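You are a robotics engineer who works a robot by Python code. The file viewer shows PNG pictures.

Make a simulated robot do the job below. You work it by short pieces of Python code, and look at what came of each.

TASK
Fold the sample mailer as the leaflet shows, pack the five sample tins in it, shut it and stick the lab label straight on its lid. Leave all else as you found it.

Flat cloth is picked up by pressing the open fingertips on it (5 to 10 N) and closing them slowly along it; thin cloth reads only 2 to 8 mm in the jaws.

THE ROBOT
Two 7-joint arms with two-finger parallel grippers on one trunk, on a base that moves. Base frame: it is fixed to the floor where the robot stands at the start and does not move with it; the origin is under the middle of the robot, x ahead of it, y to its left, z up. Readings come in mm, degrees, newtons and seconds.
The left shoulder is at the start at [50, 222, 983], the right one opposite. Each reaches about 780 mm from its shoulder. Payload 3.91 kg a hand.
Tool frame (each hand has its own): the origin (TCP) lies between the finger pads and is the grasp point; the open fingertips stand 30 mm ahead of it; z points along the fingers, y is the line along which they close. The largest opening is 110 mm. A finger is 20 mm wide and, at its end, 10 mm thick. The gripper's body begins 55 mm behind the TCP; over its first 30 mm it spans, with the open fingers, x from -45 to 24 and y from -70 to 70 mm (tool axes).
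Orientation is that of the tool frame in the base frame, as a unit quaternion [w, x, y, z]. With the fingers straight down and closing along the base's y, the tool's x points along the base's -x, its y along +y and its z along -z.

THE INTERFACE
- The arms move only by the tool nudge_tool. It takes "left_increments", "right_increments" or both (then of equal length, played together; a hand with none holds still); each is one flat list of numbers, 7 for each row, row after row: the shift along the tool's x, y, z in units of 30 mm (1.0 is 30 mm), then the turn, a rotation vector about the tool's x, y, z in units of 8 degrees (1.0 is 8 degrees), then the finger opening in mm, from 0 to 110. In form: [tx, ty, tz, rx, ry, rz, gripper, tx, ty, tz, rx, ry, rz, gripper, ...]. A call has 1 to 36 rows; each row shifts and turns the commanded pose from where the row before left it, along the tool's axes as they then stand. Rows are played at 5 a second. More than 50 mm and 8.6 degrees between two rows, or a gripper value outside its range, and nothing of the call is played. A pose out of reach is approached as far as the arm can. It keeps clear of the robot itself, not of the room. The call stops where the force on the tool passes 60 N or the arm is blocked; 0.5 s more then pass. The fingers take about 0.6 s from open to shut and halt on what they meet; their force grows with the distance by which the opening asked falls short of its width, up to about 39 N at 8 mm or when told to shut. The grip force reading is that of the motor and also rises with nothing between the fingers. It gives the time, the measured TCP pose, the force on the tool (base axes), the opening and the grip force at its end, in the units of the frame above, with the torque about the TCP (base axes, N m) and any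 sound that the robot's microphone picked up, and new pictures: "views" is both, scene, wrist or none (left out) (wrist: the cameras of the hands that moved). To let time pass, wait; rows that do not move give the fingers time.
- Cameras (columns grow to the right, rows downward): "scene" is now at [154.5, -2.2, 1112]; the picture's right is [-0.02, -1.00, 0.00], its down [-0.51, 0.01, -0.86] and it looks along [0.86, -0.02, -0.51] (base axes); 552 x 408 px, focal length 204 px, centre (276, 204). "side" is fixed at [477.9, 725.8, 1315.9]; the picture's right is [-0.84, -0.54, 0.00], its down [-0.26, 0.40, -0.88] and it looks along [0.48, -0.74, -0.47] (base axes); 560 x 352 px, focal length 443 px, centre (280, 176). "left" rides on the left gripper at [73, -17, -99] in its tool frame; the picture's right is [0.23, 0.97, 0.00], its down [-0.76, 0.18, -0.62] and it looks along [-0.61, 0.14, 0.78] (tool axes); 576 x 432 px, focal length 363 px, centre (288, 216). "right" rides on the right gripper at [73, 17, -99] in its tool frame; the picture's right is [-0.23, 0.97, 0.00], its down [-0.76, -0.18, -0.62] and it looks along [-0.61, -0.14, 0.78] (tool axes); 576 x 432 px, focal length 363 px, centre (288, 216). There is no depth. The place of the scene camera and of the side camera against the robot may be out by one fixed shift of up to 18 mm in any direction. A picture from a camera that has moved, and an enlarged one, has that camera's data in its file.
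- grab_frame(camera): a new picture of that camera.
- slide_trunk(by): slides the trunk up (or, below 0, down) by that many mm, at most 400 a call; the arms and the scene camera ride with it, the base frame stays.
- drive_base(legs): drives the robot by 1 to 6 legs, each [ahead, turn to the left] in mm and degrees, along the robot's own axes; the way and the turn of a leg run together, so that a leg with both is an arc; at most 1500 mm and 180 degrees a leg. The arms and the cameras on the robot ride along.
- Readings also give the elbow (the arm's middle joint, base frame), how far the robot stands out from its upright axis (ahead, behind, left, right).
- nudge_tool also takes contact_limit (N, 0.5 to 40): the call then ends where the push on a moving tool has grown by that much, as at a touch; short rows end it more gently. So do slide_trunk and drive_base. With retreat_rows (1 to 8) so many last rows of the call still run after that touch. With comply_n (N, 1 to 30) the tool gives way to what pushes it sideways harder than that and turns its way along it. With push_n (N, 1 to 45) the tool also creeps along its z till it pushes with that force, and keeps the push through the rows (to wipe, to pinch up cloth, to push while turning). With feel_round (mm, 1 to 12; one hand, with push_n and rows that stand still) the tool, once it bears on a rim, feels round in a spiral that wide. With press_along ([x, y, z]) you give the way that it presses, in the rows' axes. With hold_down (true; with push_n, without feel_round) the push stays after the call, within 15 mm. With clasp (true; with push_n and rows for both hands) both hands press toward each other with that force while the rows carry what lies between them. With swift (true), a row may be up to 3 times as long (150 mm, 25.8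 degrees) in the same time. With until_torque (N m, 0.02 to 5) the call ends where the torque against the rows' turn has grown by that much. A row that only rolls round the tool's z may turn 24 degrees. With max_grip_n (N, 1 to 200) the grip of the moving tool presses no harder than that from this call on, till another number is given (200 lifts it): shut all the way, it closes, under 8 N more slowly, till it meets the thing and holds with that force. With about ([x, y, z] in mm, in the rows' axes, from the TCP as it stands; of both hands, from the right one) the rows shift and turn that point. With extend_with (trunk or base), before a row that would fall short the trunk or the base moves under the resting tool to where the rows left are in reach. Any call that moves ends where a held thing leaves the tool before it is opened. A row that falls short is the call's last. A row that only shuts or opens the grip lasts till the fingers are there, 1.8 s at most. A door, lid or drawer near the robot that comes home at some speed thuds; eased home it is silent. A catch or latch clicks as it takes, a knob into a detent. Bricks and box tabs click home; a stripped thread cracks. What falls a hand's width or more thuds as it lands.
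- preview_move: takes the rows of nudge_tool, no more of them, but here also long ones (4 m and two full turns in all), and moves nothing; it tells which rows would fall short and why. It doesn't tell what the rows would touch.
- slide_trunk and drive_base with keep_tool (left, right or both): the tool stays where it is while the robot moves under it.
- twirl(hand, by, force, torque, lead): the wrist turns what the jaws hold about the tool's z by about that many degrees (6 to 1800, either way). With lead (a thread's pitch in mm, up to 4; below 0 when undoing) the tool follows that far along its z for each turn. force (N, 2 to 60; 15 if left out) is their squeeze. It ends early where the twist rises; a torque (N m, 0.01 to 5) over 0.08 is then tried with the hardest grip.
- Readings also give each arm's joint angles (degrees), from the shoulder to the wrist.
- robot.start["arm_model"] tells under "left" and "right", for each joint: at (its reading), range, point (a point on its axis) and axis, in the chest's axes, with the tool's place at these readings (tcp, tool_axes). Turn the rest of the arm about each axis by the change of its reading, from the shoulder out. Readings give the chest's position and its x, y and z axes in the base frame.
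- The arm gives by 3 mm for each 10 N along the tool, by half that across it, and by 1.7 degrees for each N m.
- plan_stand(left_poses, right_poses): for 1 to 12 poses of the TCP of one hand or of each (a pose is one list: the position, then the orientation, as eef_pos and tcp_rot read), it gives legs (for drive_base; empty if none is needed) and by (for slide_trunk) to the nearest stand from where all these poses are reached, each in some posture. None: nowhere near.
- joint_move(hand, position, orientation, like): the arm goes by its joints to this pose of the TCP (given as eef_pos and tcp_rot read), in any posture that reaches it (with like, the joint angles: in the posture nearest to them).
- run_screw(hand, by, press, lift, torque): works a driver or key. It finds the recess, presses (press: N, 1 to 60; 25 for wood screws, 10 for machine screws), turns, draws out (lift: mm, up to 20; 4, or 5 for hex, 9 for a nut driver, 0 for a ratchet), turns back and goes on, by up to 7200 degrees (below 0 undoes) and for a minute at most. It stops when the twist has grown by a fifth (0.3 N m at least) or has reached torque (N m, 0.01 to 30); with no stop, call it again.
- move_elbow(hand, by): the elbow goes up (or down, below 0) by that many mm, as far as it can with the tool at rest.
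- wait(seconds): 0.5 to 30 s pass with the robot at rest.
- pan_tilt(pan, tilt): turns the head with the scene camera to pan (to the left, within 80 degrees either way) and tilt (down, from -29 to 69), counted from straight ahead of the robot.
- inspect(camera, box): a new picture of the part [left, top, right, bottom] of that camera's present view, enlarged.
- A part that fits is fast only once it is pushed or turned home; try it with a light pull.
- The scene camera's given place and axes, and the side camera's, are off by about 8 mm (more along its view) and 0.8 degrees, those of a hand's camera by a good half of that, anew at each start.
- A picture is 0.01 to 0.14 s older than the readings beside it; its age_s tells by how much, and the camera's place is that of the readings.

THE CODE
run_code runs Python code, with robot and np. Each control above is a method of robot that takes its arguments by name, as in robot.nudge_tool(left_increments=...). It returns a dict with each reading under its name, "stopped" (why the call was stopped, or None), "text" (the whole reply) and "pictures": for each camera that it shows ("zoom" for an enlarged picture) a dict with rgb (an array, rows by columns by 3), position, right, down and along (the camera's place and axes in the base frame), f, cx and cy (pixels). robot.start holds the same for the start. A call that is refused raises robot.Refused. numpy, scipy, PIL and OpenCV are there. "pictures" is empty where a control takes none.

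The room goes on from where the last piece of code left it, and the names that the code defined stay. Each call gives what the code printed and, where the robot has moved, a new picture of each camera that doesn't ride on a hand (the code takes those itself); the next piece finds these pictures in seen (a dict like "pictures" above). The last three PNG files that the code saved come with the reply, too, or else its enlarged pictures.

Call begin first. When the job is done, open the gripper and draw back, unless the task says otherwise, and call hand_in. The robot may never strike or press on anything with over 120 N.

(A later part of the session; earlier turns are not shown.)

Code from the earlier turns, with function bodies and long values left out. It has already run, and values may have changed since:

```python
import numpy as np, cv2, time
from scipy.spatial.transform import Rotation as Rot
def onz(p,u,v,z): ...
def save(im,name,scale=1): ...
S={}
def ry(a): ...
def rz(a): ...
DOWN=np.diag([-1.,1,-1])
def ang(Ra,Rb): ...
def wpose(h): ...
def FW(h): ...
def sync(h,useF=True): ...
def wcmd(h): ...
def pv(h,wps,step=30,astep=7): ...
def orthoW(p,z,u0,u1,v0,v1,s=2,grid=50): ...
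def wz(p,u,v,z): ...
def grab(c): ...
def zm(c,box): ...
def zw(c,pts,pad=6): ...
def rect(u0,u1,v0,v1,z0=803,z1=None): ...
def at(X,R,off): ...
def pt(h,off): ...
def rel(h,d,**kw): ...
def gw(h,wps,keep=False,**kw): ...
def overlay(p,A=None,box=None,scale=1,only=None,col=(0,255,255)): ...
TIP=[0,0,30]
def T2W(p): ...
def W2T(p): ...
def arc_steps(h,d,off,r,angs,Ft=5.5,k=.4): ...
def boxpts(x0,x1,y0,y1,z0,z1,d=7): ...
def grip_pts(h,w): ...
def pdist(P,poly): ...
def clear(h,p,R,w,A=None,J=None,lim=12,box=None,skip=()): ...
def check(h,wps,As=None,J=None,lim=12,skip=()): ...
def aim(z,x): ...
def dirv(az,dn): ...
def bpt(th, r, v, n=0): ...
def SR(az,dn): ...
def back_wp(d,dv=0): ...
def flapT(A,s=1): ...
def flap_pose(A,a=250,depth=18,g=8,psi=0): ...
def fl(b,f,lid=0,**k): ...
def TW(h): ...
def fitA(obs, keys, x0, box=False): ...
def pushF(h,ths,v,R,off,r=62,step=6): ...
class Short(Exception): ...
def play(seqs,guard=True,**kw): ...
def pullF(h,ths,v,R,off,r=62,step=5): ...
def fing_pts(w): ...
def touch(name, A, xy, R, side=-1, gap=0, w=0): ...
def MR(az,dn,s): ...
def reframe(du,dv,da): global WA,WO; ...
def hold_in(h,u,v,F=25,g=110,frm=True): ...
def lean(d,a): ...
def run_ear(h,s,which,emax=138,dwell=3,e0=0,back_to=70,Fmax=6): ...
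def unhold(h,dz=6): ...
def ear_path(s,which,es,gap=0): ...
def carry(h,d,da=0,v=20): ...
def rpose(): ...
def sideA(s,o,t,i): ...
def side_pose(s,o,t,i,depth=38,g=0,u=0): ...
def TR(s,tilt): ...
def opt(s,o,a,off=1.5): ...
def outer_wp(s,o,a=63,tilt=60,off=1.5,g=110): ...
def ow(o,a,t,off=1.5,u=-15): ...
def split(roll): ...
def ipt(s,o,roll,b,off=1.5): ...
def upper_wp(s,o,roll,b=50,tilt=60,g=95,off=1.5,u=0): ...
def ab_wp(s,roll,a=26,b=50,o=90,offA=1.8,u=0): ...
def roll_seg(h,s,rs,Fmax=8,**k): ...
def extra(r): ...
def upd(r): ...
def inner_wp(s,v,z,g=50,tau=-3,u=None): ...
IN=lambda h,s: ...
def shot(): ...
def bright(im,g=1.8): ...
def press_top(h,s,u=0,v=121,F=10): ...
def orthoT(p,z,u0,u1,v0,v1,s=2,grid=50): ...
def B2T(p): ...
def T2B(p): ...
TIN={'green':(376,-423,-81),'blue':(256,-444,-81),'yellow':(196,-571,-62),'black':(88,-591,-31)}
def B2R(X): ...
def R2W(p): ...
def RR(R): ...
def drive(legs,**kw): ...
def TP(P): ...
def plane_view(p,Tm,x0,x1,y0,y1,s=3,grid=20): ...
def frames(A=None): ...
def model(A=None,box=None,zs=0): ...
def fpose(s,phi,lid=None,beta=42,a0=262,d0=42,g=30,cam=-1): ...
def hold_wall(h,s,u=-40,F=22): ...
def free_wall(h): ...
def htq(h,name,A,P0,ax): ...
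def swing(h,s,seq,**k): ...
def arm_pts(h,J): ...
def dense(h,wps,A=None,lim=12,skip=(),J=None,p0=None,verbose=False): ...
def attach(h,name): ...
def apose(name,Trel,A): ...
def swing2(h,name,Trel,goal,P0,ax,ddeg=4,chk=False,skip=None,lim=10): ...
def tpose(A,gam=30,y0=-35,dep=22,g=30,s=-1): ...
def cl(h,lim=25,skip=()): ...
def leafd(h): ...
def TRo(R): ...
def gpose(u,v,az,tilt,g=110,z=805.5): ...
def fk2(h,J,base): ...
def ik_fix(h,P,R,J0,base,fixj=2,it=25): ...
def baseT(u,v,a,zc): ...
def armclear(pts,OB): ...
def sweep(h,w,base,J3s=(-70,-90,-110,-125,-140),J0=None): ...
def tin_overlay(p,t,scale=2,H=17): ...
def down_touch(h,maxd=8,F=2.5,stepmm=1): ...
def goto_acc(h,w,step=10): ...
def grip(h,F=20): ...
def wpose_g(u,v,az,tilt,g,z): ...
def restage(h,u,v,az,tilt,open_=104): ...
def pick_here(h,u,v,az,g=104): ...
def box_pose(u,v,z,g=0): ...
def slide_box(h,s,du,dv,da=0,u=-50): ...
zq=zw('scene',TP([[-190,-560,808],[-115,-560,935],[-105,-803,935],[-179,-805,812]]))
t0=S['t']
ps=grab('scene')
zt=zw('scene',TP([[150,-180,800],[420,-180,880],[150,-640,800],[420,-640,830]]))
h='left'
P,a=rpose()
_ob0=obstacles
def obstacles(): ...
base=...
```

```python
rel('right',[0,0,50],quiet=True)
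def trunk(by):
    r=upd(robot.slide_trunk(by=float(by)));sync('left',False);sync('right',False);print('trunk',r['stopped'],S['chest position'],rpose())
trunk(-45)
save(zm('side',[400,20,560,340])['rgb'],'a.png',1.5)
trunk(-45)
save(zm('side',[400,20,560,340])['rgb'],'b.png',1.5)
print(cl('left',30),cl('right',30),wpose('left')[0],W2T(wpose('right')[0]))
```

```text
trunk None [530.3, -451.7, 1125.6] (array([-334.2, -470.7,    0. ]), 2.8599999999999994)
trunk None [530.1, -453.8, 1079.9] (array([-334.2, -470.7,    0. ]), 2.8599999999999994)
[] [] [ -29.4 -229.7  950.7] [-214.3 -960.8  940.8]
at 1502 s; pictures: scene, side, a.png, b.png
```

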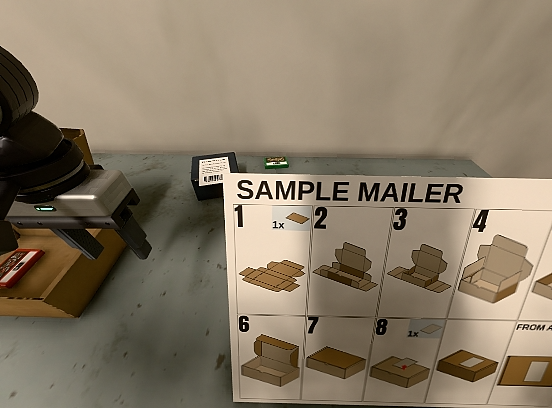

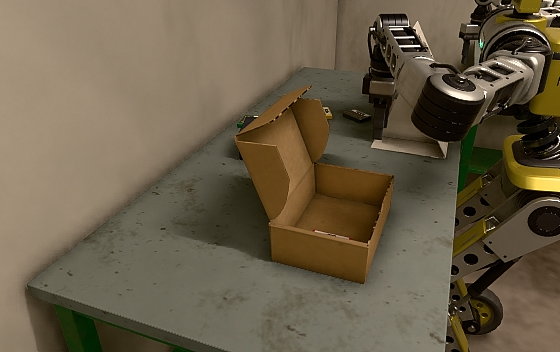

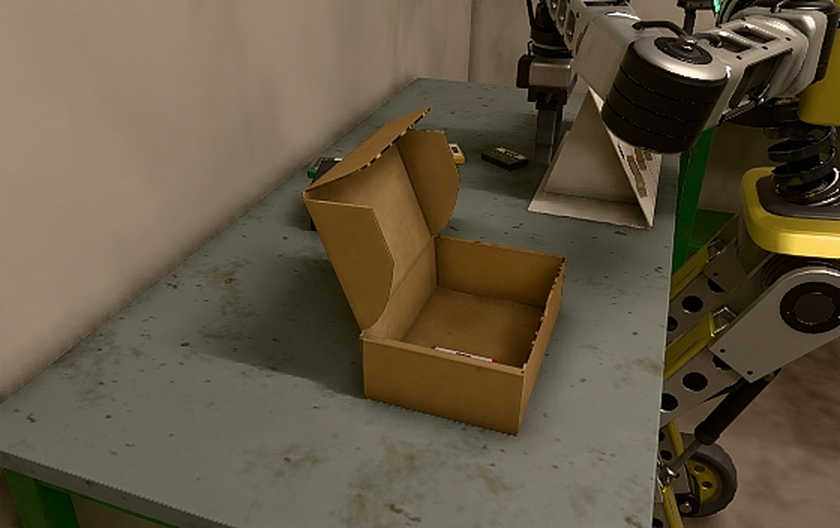

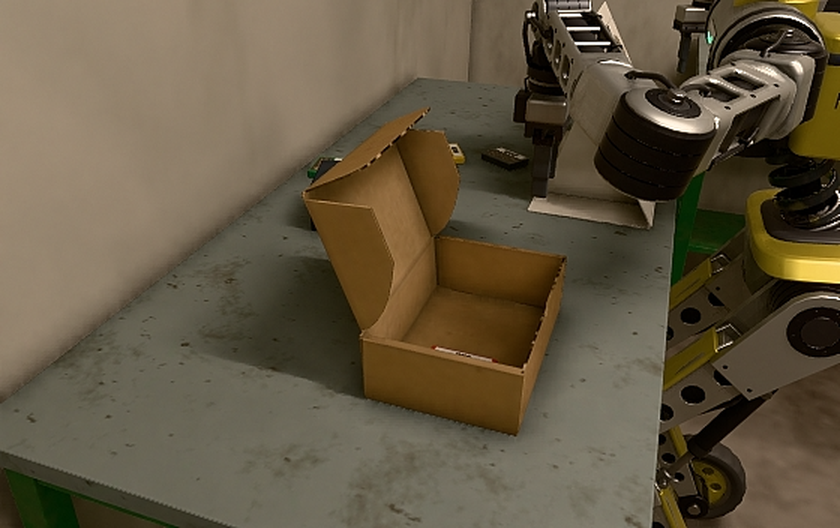

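```python
def tp(u,v,z,az,tilt,g):
    R=TRo(rz(az)@ry(-tilt)@DOWN);return (at(T2W([u,v,z]),R,TIP),R,g)
def safe_go(h,wps,lim=15,step=25,skip=(),**kw):
    # short legs, real joints checked after each
    for w in wps:
        p,R=wcmd(h);n=max(1,int(np.ceil(max(np.linalg.norm(w[0]-p)/70,ang(R,w[1])/25))));rv=Rot.from_matrix(R.T@w[1]).as_rotvec()
        for t in np.linspace(0,1,n+1)[1:]:
            gw(h,[(p+t*(w[0]-p),R@Rot.from_rotvec(t*rv).as_matrix(),w[2])],quiet=True,step=step,**kw)
            c=[x for x in cl(h,lim,skip) if x.startswith('arm') and float(x.rsplit(' ',1)[1])<lim]
            if c: raise RuntimeError('arm close %s'%c)
        print(np.round(W2T(pt(h,TIP))),np.round(S[h+'_joint angles']),'leaf',leafd(h),cl(h,lim,skip),FW(h))
wb=gpose(255.5,-450,10,15,z=808)
path=[tp(80,-240,940,-10,10,104),tp(215,-400,930,0,15,104),(wb[0]+[-8,0,65],wb[1],104)]
dense(h,path+[wb],lim=25,verbose=True)
for vv in (-57,0):
    w=wpose_g(0,vv,-90,15,92,806);print(clear(h,w[0],w[1],92,None,None,20))
```

```text
0 [  92. -251.  970.] [102.  56. -88. 116.  93. -90.  47.]
1 [ 221. -414.  959.] [100.  17. -93.  78.  87. -84.  58.]
2 [ 255. -466.  905.] [ 93.   2. -93.  58.  81. -82.  64.]
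3 [ 263. -466.  840.] [ 84.  -0. -92.  53.  74. -78.  62.]
dense left {(2, 'fing-disp'): 39.0, (3, 'fing-table'): 8.0} J [ 84.  -0. -92.  53.  74. -78.  62.]
['fing-table 6', 'fing-floor 3', 'fing-front 19', 'fing-back 18', 'fing-lid 18', 'body-front 12', 'body-back 11', 'body-lid 11']
['fing-table 6', 'fing-floor 3', 'fing-front 19', 'fing-back 18', 'fing-lid 18', 'body-front 12', 'body-back 11', 'body-lid 11', 'cam-sL 15', 'cam-tL 15', 'cam-iL 16']
at 1502 s; pictures: none, as the robot has not moved
```

```python
safe_go(h,path)
p=grab(h);save(tin_overlay(p,TIN['blue'],H=16),'l.png')
```

```text
[  79. -238.  939.] [ 88.  54. -72. 115.  89. -99.  47.] leaf 146 [] [-0.1 -0.2 -0.5]
[ 214. -400.  929.] [ 90.  16. -79.  78.  75. -93.  58.] leaf 110 [] [-0.  -0.6  0.1]
[ 249. -451.  876.] [ 88.   2. -84.  58.  72. -87.  63.] leaf 77 [] [-0.3  0.5 -0.1]
at 1509 s; pictures: scene, side, l.png
```

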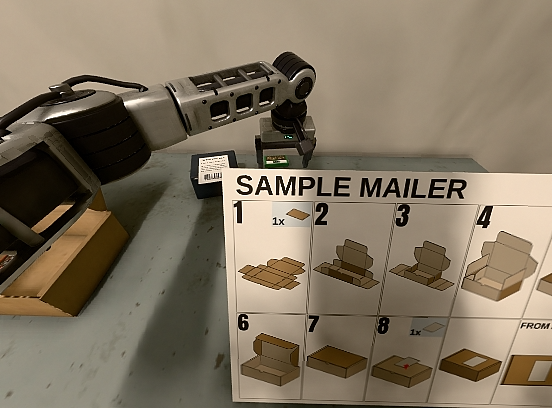

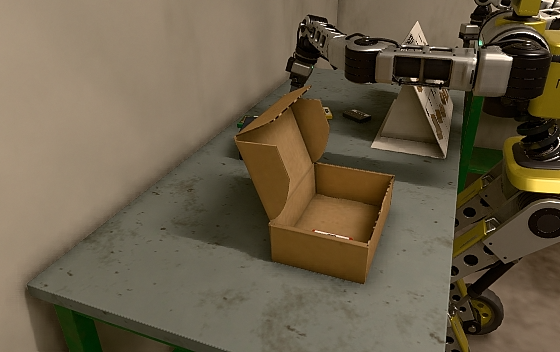

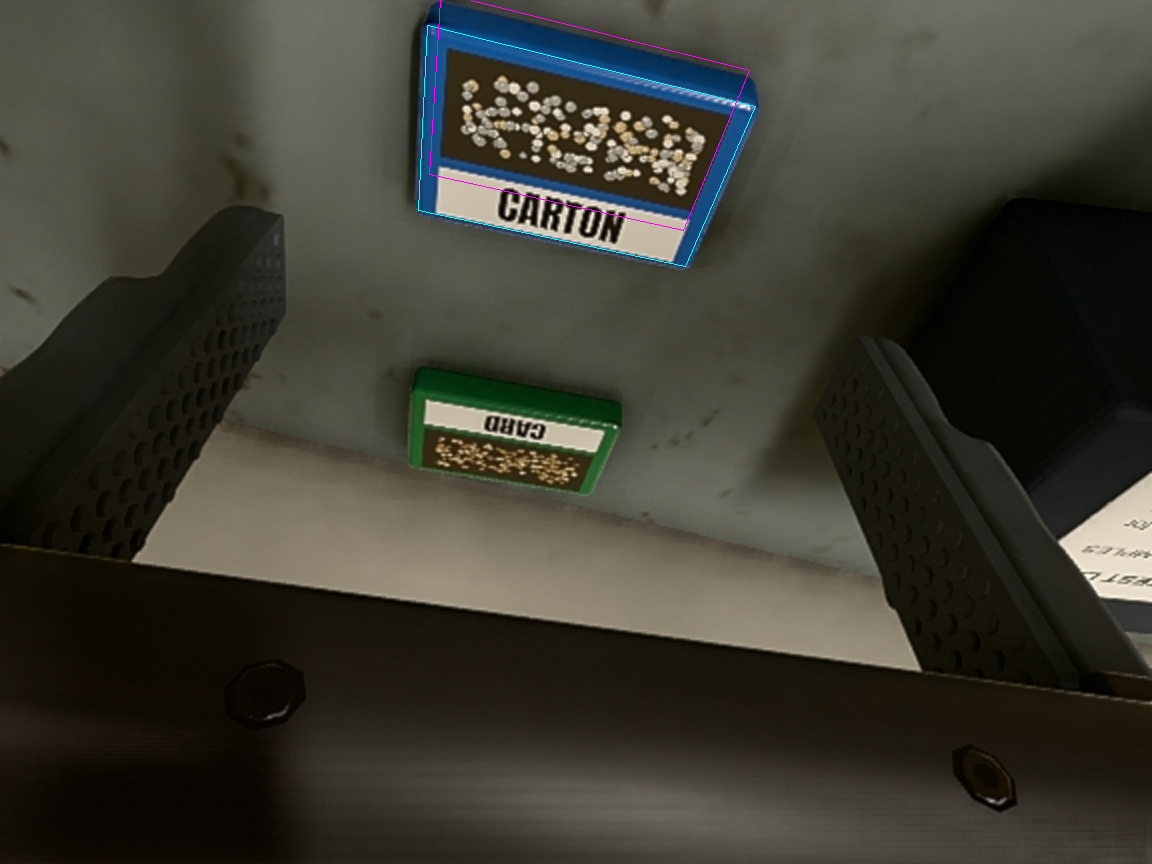

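```python
wb=gpose(255.5,-450.5,10,15,g=104,z=802.5)
goto_acc(h,(wb[0]+[0,0,18],wb[1],104),15);print(goto_acc(h,wb),FW(h),leafd(h))
grip(h);rel(h,[-3,0,30],quiet=True,step=12)
back=[tp(240,-445,925,10,15,0),tp(80,-250,935,-30,15,0),wpose_g(-20,-190,-75,15,0,920),wpose_g(-30,-20,-90,15,0,912),wpose_g(0,0,-90,15,0,870),wpose_g(0,0,-90,15,0,812)]
dense(h,[(w[0],w[1],80) for w in back],lim=14,verbose=True)
save(grab(h)['rgb'],'l.png',1.5)
```

```text
[ 0.   1.4 -0.4] [-0.4 -0.1  0.3] 76
grip w 77.2 18.9 [-0.  -0.1  0.1]
0 [ 246. -461.  954.] [ 96.   3. -87.  61.  80. -89.  64.]
1 [  90. -258.  964.] [101.  59. -88. 118.  94. -84.  27.]
2 [ -22. -184.  952.] [ 94.  87. -80. 132. 107. -87. -31.]
3 [-30. -14. 944.] [ 78.  99. -69. 106. 109. -96. -83.]
4 [ -0.   6. 902.] [ 71.  94. -70.  98. 106. -90. -88.]
5 [ -0.   6. 844.] [ 63.  93. -73.  97. 105. -80. -91.]
dense left {(5, 'fing-table'): 12.0, (5, 'fing-floor'): 9.0, (5, 'body-lid'): 14.0} J [ 63.  93. -73.  97. 105. -80. -91.]
at 1515 s; pictures: scene, side, l.png
```

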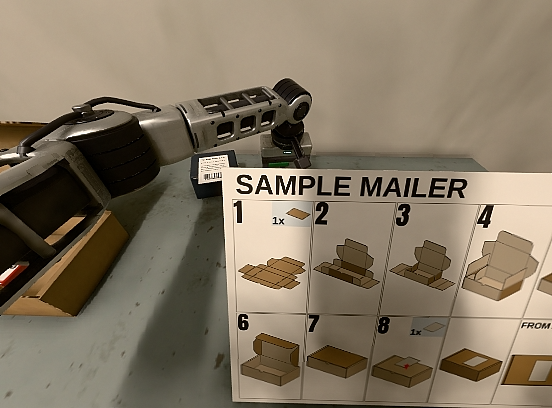

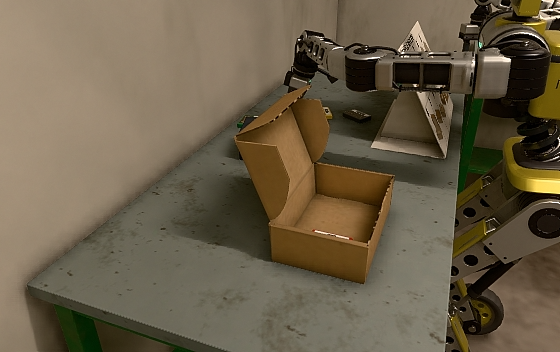

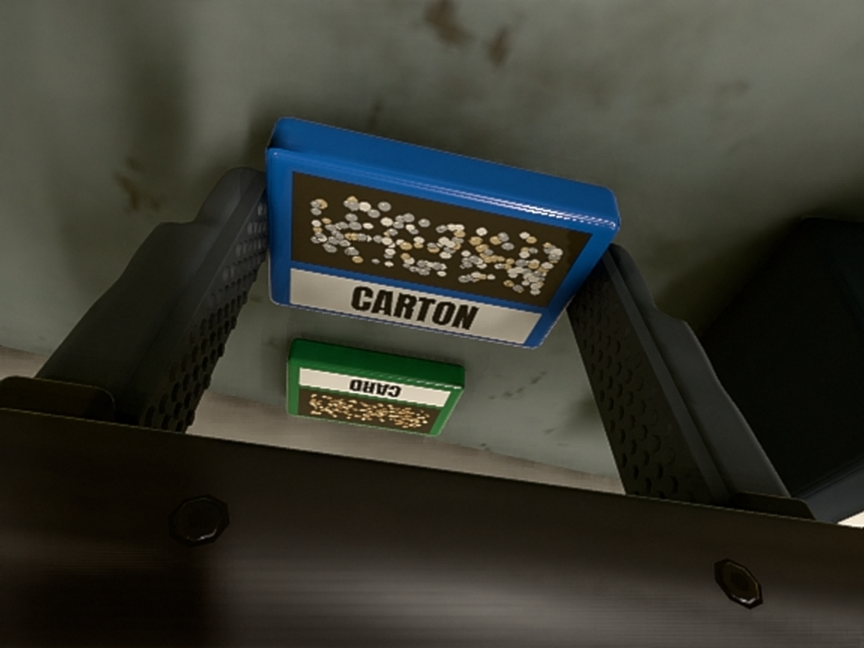

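```python
back=back[:3]+[wpose_g(-30,-60,-90,15,0,912),wpose_g(0,-57,-90,15,0,870)]
dense(h,[(w[0],w[1],80) for w in back+[wpose_g(0,-57,-90,15,0,806)]],lim=14)
safe_go(h,back)
print(goto_acc(h,wpose_g(0,-57,-90,15,0,810)))
down_touch(h,10,F=2.5)
gw(h,[(None,None,92)]*4,keep=True,quiet=True,max_grip_n=200)
gw(h,[wpose_g(0,-57,-90,15,92,860),wpose_g(-30,-40,-90,10,92,915)],quiet=True,step=15)
save(grab(h)['rgb'],'l.png',1.5)
```

```text
dense left {(5, 'fing-table'): 6.0, (5, 'fing-floor'): 3.0, (5, 'body-front'): 12.0, (5, 'body-back'): 11.0, (5, 'body-lid'): 11.0} J [ 65.  92. -76. 108. 103. -76. -79.]
[ 239. -448.  924.] [ 92.   3. -80.  61.  74. -93.  63.] leaf 84 [] [-0.3 -0.2 -0.3]
[  81. -248.  934.] [ 85.  58. -70. 119.  88. -91.  27.] leaf 148 [] [-0.   0.5 -1.3]
[ -35. -180.  922.] [ 77.  87. -64. 132. 106. -87. -31.] leaf 216 [] [-0.3 -0.1  0.1]
[-50. -51. 914.] [ 74.  99. -66. 114. 110. -93. -75.] leaf 215 [] [-0.  -0.2 -0.4]
[-21. -47. 874.] [ 70.  94. -69. 109. 106. -87. -77.] leaf 215 [] [-1.2 -0.5 -1.2]
[ 0.5 -1.7 -0.4]
touch at [ -0.1 -53.9 807.4] [-0.6 -0.2  3.8]
at 1541 s; pictures: scene, side, l.png
```

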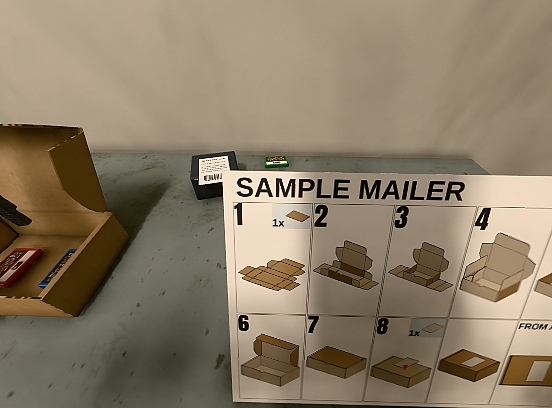

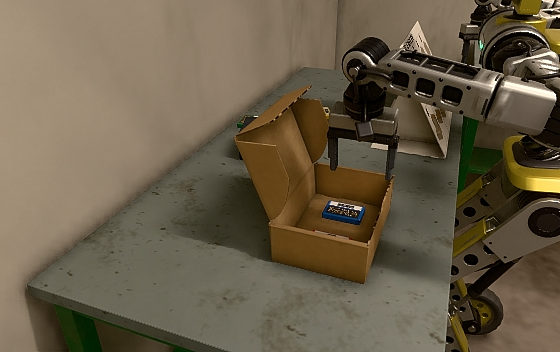

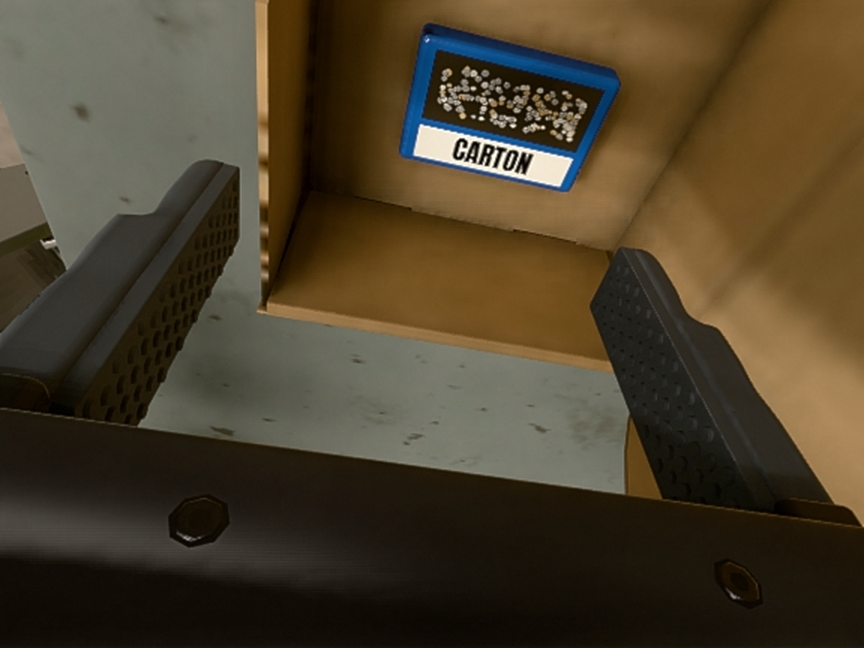

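```python
wg=gpose(379,-426.5,9.5,47,g=104,z=803)
out=[wpose_g(-25,-190,-75,12,104,925),tp(80,-250,940,-30,15,104)]
path=out+[tp(250,-400,945,0,30,104),(wg[0]+[-35,-5,55],wg[1],104)]
dense(h,path+[wg],lim=20,verbose=True)
safe_go(h,path)
pv(h,[wg])
p=grab(h);save(tin_overlay(p,TIN['green'],H=16),'l.png')
```

```text
0 [ -26. -185.  956.] [ 69.  84. -52. 133. 106. -93. -27.]
1 [  90. -258.  969.] [ 89.  58. -73. 119.  90. -91.  27.]
2 [ 249. -415.  971.] [ 98.  19. -90.  84.  70. -79.  64.]
3 [ 340. -452.  886.] [ 83.   2. -91.  58.  40. -67.  75.]
4 [ 375. -447.  831.] [ 76.  -7. -86.  36.  34. -56.  66.]
dense left {(0, 'fing-fR'): 13.0, (4, 'fing-table'): 3.0, (4, 'fing-wall'): 39.0, (4, 'cam-table'): 16.0} J [ 76.  -7. -86.  36.  34. -56.  66.]
[ -43. -180.  924.] [ 72.  85. -56. 133. 106. -92. -28.] leaf 214 [] [-0.1  0.3  0.1]
[  81. -249.  941.] [ 78.  56. -61. 119.  86. -97.  27.] leaf 149 [] [0.7 0.5 0.6]
[ 251. -401.  946.] [ 84.  16. -72.  83.  56. -91.  58.] leaf 99 [] [-0.1 -1.1 -0.4]
[ 348. -432.  867.] [ 78.   2. -82.  58.  32. -70.  70.] leaf 81 [] [0.8 0.6 0.2]
every row is in reach
at 1553 s; pictures: scene, side, l.png
```

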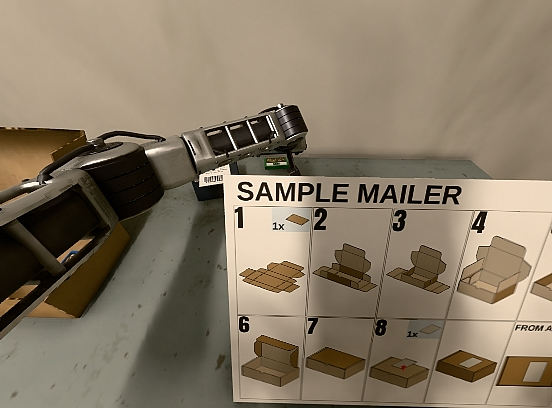

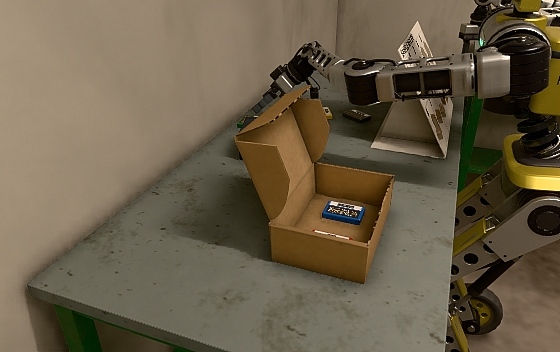

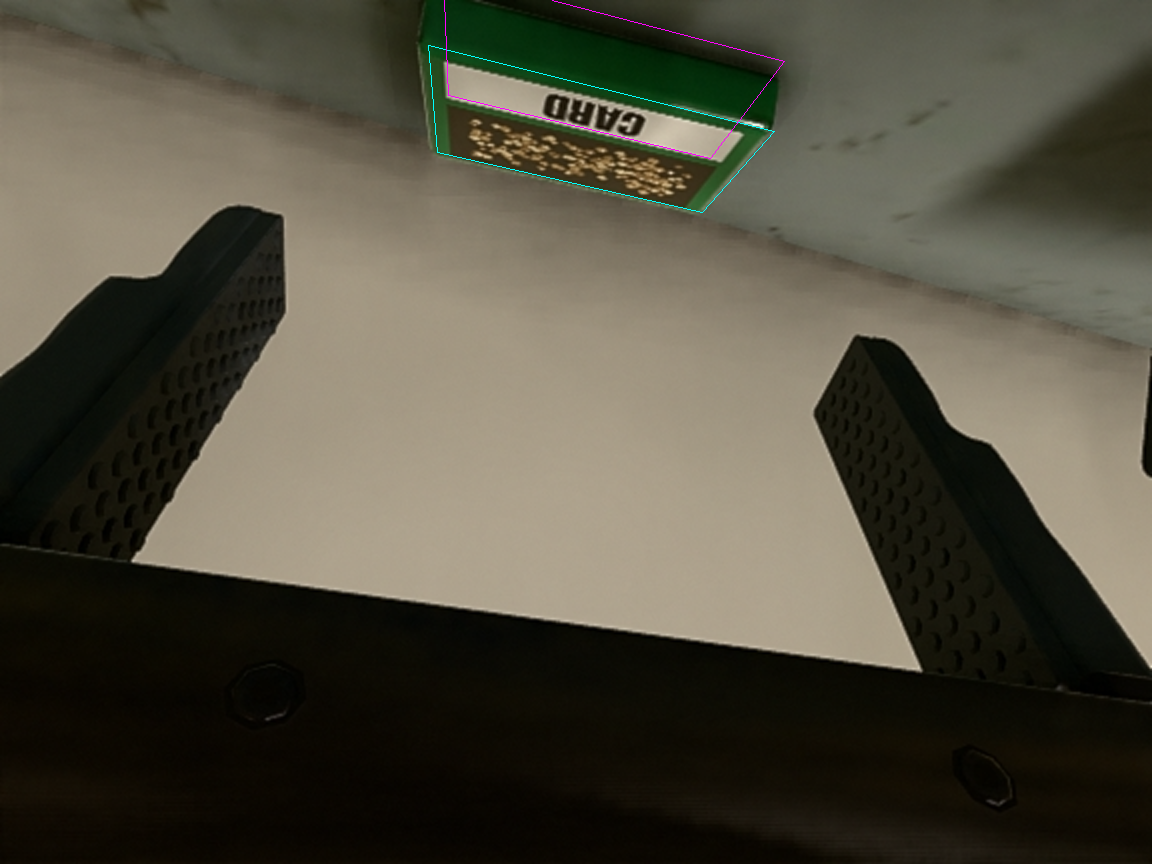

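```python
wg=gpose(378.5,-427.5,9.5,47,g=104,z=803)
goto_acc(h,(wg[0]+[-8,0,18],wg[1],104),12);print(FW(h),leafd(h),cl(h,10))
print(goto_acc(h,(wg[0]+[0,0,6],wg[1],104),6),FW(h));print(goto_acc(h,wg,3),FW(h),leafd(h),cl(h,10))
grip(h);rel(h,[-15,-2,30],quiet=True,step=10);print(S[h+'_width'])
save(grab(h)['rgb'],'l0.png',1.5)
SP=T2W([100,-240,0])
bk=[tp(330,-430,915,9,47,0),tp(230,-350,960,5,47,0),wpose_g(SP[0],SP[1],0,47,0,940),wpose_g(SP[0],SP[1],0,47,0,850)]
dense(h,[(w[0],w[1],80) for w in bk+[wpose_g(SP[0],SP[1],0,47,0,803),wpose_g(SP[0],SP[1],0,0,0,803)]],lim=20,verbose=True)
```

```text
[-0.4 -0.4  0.3] 72 []
[ 0.1 -0.6  0.2] [-0.8  0.6  0.4]
[-0.2  0.2 -0.2] [ 0.7 -0.7  0.1] 58 ['fing-table 3', 'fing-wall 39']
grip w 77.0 18.6 [ 0.   0.7 -0.1]
77.0
0 [ 322. -450.  935.] [ 81.   5. -79.  67.  34. -77.  69.]
1 [ 223. -366.  980.] [ 87.  30. -81. 106.  44. -86.  76.]
2 [  99. -253.  968.] [ 87.  65. -83. 140.  47. -80.  75.]
3 [  99. -253.  878.] [ 69.  65. -87. 137.  26. -74.  80.]
4 [  99. -253.  831.] [ 59.  63. -86. 133.  17. -70.  81.]
5 [ 117. -253.  833.] [ 76.  48. -83. 102.  80. -88.  52.]
dense left {(4, 'fing-table'): 3.0, (4, 'cam-table'): 16.0, (5, 'fing-table'): 0.0, (5, 'body-label'): 28.0, (5, 'arm-fR'): 5.0} J [ 76.  48. -83. 102.  80. -88.  52.]
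at 1560 s; pictures: scene, side, l0.png
```

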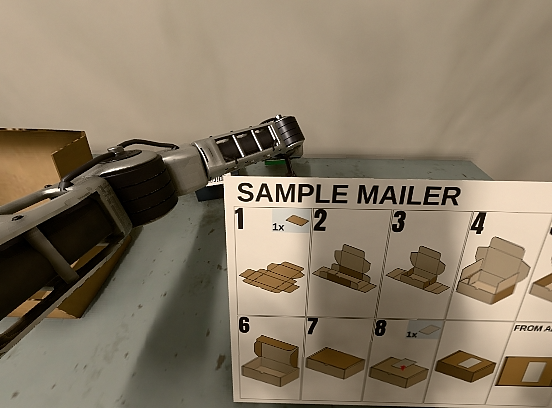

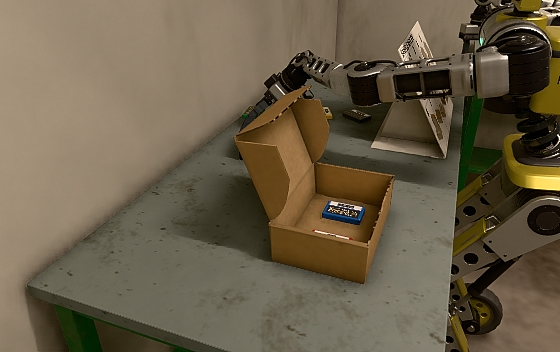

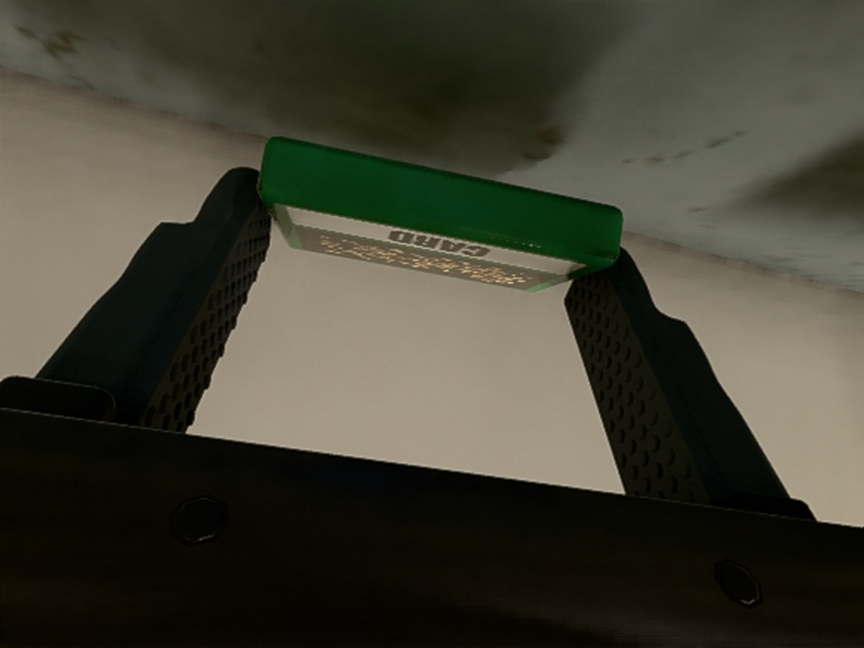

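```python
SP=T2W([70,-275,0])
bk=[tp(330,-430,915,9,47,0),tp(230,-350,960,5,47,0),wpose_g(SP[0]+30,SP[1],0,47,0,930),wpose_g(SP[0],SP[1],0,47,0,850)]
dense(h,[(w[0],w[1],80) for w in bk+[wpose_g(SP[0],SP[1],0,47,0,803),wpose_g(SP[0],SP[1],0,0,0,803)]],lim=25,verbose=True)
safe_go(h,bk)
restage(h,SP[0],SP[1],0,47);print(cl(h,30))
p=grab(h);save(p['rgb'],'l.png',1.5)
```

```text
0 [ 322. -450.  935.] [ 81.   5. -79.  67.  34. -77.  69.]
1 [ 223. -366.  980.] [ 87.  30. -81. 106.  44. -86.  76.]
2 [  99. -287.  958.] [ 87.  57. -86. 140.  44. -84.  82.]
3 [  69. -287.  878.] [ 71.  58. -91. 143.  23. -83.  87.]
4 [  69. -287.  831.] [ 59.  57. -90. 139.  12. -80.  87.]
5 [  86. -287.  833.] [ 76.  46. -85. 109.  80. -89.  61.]
dense left {(2, 'arm-leaf'): 35.0, (4, 'fing-table'): 3.0, (4, 'cam-table'): 16.0, (5, 'fing-table'): 0.0} J [ 76.  46. -85. 109.  80. -89.  61.]
[ 329. -429.  914.] [ 81.   6. -78.  68.  34. -77.  69.] leaf 78 [] [ 0.4 -0.4 -0.3]
[ 228. -350.  963.] [ 82.  30. -75. 107.  40. -90.  73.] leaf 63 [] [ 0.4  0.2 -0.5]
[ 104. -275.  937.] [ 73.  56. -72. 140.  41. -90.  76.] leaf 66 [] [ 0.   0.  -0.8]
[  75. -274.  857.] [ 63.  58. -82. 143.  24. -85.  82.] leaf 62 [] [-0.3  0.6  0.1]
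touch at [  90.8 -287.1  810.1] [-0.1 -0.7  3.2]
['fing-table 12', 'arm-fR 22']
at 1582 s; pictures: scene, side, l.png
```

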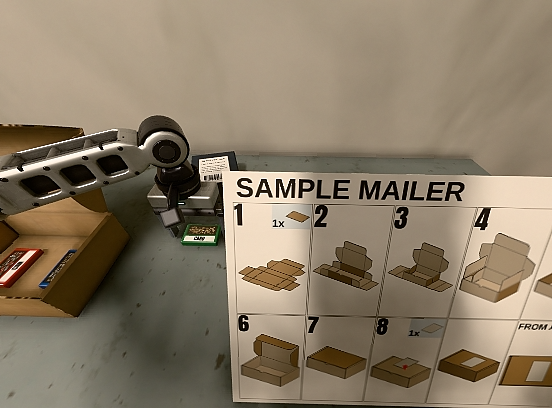

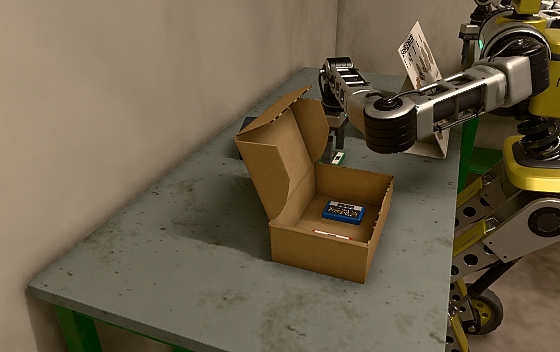

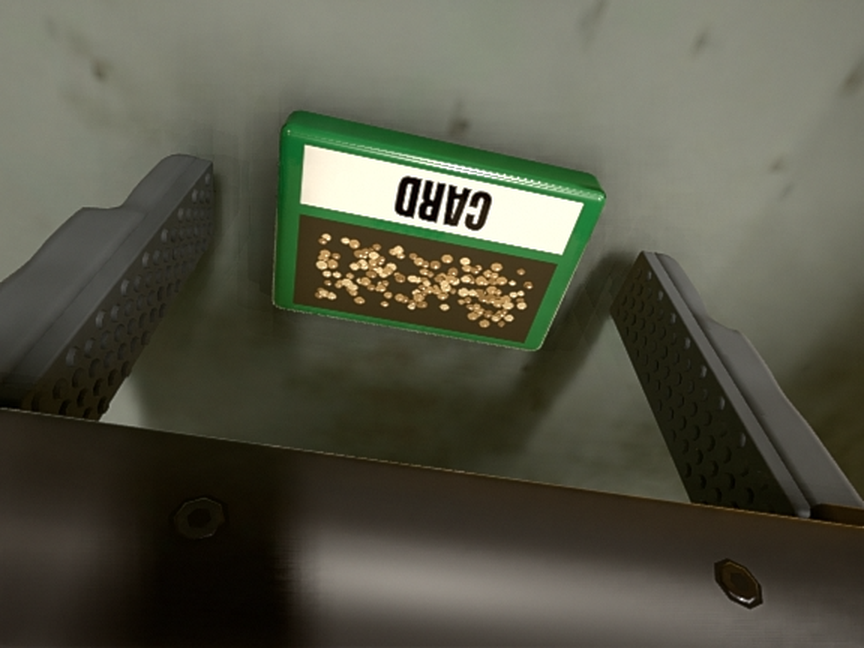

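```python
def quad(p,pts,sc=1.5,z=815):
    C=np.array([wz(p,x/sc,y/sc,z) for x,y in pts]);e=(C[1]-C[0])+(C[2]-C[3]);print('centre',np.round(C.mean(0),1),'size',round(np.linalg.norm(e)/2,1),round(np.linalg.norm(C[2]-C[1]+C[3]-C[0])/2,1),'dir',round(np.degrees(np.arctan2(e[1],e[0])),1));return C.mean(0)
c=quad(p,((282,125),(607,197),(538,350),(273,305)))
pick_here(h,c[0],c[1],0)
tobox=[wpose_g(70,-270,-10,0,0,900),wpose_g(-20,-195,-70,0,0,920),box_pose(-30,-60,912),box_pose(-15,0,895)]
dense(h,[(w[0],w[1],80) for w in tobox+[box_pose(0,0,860),box_pose(0,0,806)]],lim=14)
safe_go(h,tobox)
upd(robot.pan_tilt(pan=55,tilt=45))
z1=zw('scene',rect(-80,80,-120,120,800,880));save(orthoW(z1,818,-90,90,-130,130,4,20),'o.png')
save(orthoW(grab(h),818,-90,90,-130,130,4,20),'o2.png')
```

```text
centre [  89.3 -286.3  815. ] size 75.8 49.2 dir 90.4
[ 1. -1.  0.]
grip w 77.0 19.3 [-0.6 -0.7 -0.7]
dense left {(5, 'fing-table'): 6.0, (5, 'fing-floor'): 3.0, (5, 'body-lid'): 14.0} J [ 67.  93. -77. 108.  88. -80. -77.]
[  52. -259.  900.] [  80.   49.  -71.  115.   89. -103.   52.] leaf 116 [] [-0.7  0.2 -0.4]
[ -39. -183.  921.] [  77.   73.  -62.  133.   98. -104.  -12.] leaf 169 [] [ 0.2  0.3 -1. ]
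[-51. -50. 913.] [ 71.  96. -62. 123.  97. -96. -64.] leaf 218 [] [ 0.8 -0.2 -0.7]
[-41.  11. 894.] [ 68.  97. -64. 112.  94. -93. -77.] leaf 218 [] [ 0.3  0.1 -0.2]
at 1595 s; pictures: scene, side, o.png, o2.png
```

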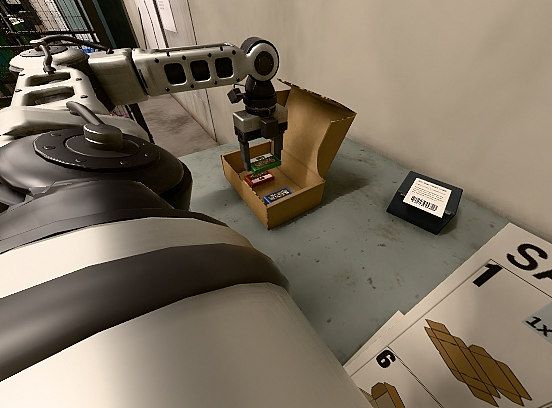

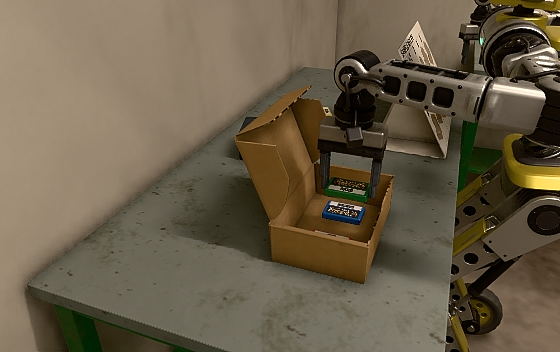

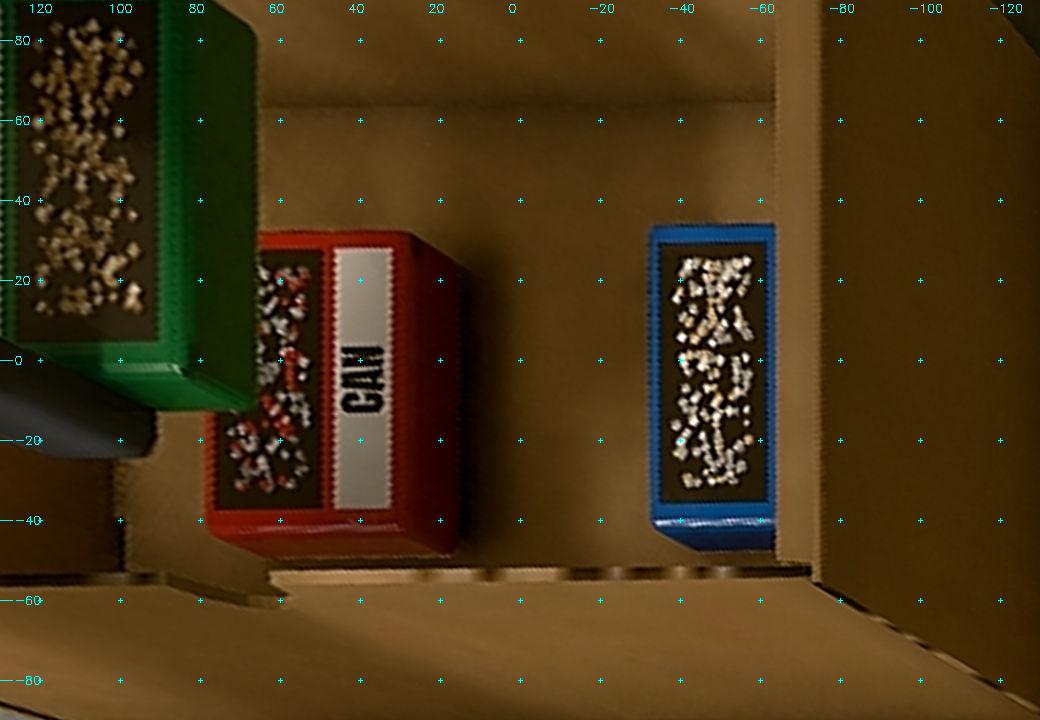

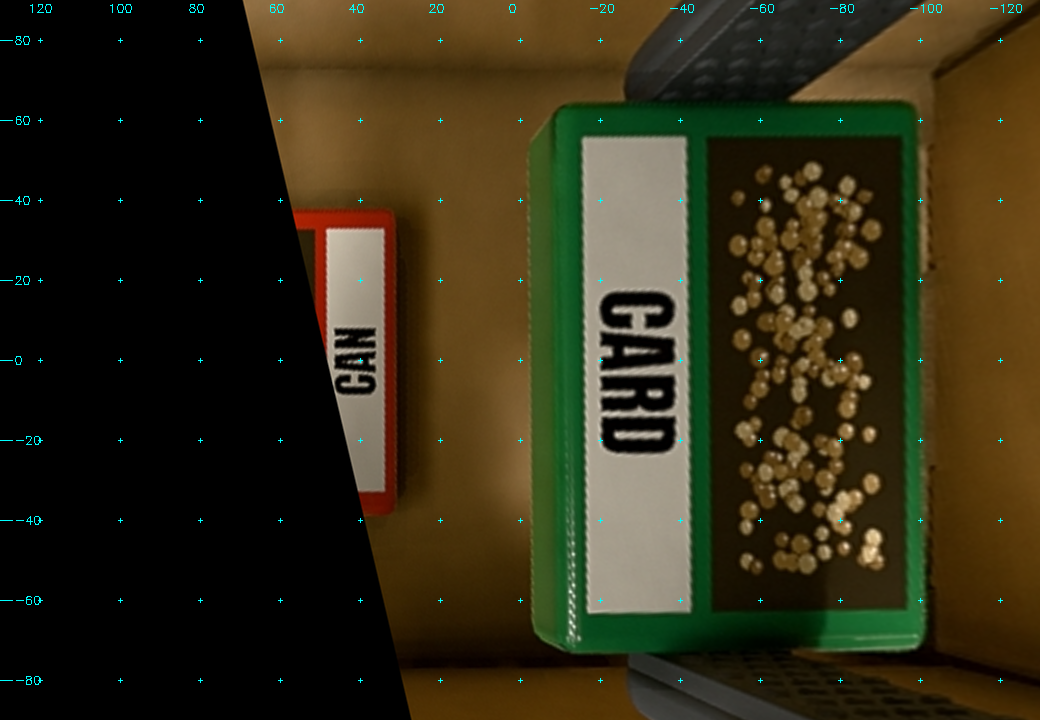

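```python
gw(h,[box_pose(0,0.5,850)],quiet=True,step=15);print(goto_acc(h,box_pose(0,0.5,826)),FW(h));print(goto_acc(h,box_pose(0,0.5,809),5),FW(h))
down_touch(h,10,F=2.5)
gw(h,[(None,None,92)]*4,keep=True,quiet=True,max_grip_n=200)
gw(h,[box_pose(0,0,860,92),box_pose(-30,-20,915,92)],quiet=True,step=15)
save(grab(h)['rgb'],'l.png',1.5)
wy=gpose(197,-576,-61,30,g=84,z=803)
out=[wpose_g(-30,-190,-80,5,84,925),tp(80,-280,940,-60,15,84)]
path=out+[tp(160,-450,950,-60,25,84),(wy[0]+[-10,18,65],wy[1],84)]
dense(h,path+[wy],lim=25,verbose=True)
```

```text
[ 0.2  0.2 -0.2] [-0.7 -0.2 -0.3]
[ 0.2  1.  -0.3] [ 0.  -0.5 -0.6]
touch at [ -1.   -1.3 805.5] [-0.3  0.9  3.1]
0 [ -30. -188.  956.] [  73.   79.  -56.  134.  102. -100.  -26.]
1 [  92. -285.  969.] [ 92.  54. -78. 114.  97. -87.  -3.]
2 [ 167. -452.  977.] [ 94.  26. -82.  93.  92. -75.   5.]
3 [ 192. -562.  899.] [ 83.   8. -83.  77.  79. -64.   5.]
4 [ 202. -580.  834.] [ 75.   3. -84.  69.  73. -60.   1.]
dense left {(0, 'body-fR'): 23.0, (0, 'fing-fR'): 24.0, (4, 'fing-table'): 3.0} J [ 75.   3. -84.  69.  73. -60.   1.]
at 1608 s; pictures: scene, side, l.png
```

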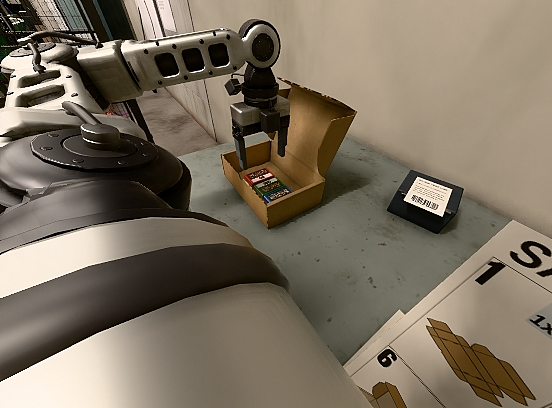

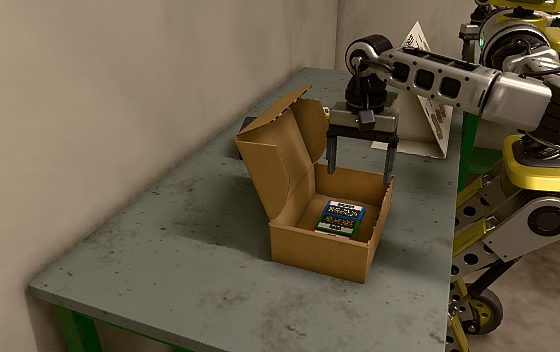

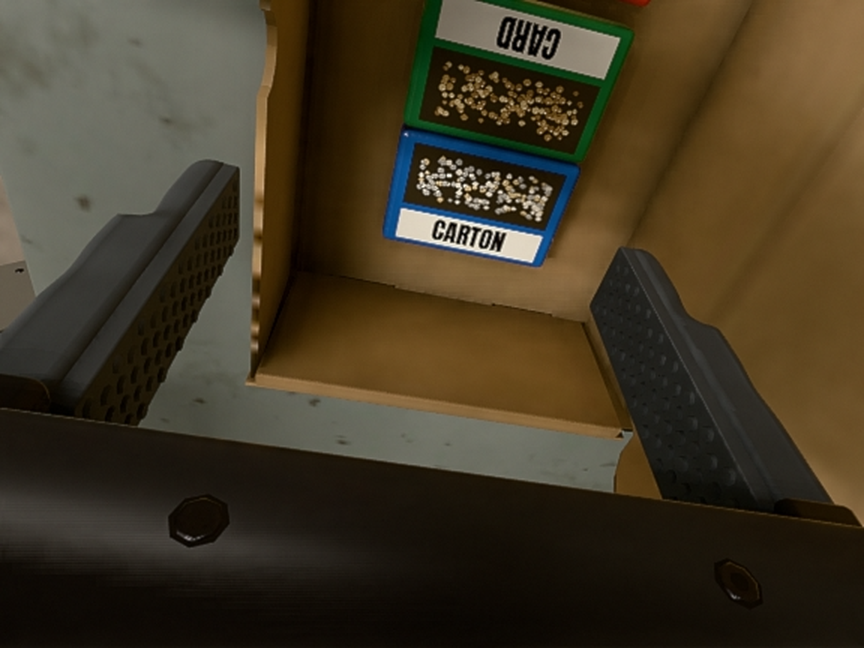

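```python
upd(robot.pan_tilt(pan=0,tilt=40))
wy=gpose(197,-576,-61,20,g=84,z=803)
path=out+[tp(160,-450,950,-60,22,84),(wy[0]+[-6,12,65],wy[1],84)]
dense(h,path+[wy],lim=25)
w=wpose_g(0,-42,-90,20,66,819);print(clear(h,w[0],w[1],66,None,None,20))
safe_go(h,path)
p=grab(h);save(tin_overlay(p,TIN['yellow'],H=15),'l.png');save(orthoT(p,815,20,270,-680,-500,4,20),'o.png')
```

```text
dense left {(0, 'body-fR'): 23.0, (0, 'fing-fR'): 24.0, (4, 'fing-table'): 3.0} J [ 79.  -5. -86.  58.  79. -68.  -2.]
['fing-table 19', 'fing-floor 16', 'body-front 19', 'body-back 18', 'body-lid 15']
[ -48. -180.  925.] [  71.   79.  -55.  134.  102. -100.  -26.] leaf 193 [] [ 0.3  0.3 -0.5]
[  80. -282.  940.] [ 76.  51. -60. 114.  90. -97.  -2.] leaf 149 [] [-0.5  0.7 -0.5]
[ 162. -452.  951.] [ 81.  20. -64.  90.  80. -90.   4.] leaf 101 [] [-0.4  0.7 -0.3]
[ 191. -565.  875.] [ 79.  -2. -73.  65.  72. -81.  -0.] leaf 51 [] [0.2 0.5 0. ]
at 1621 s; pictures: scene, side, l.png, o.png
```

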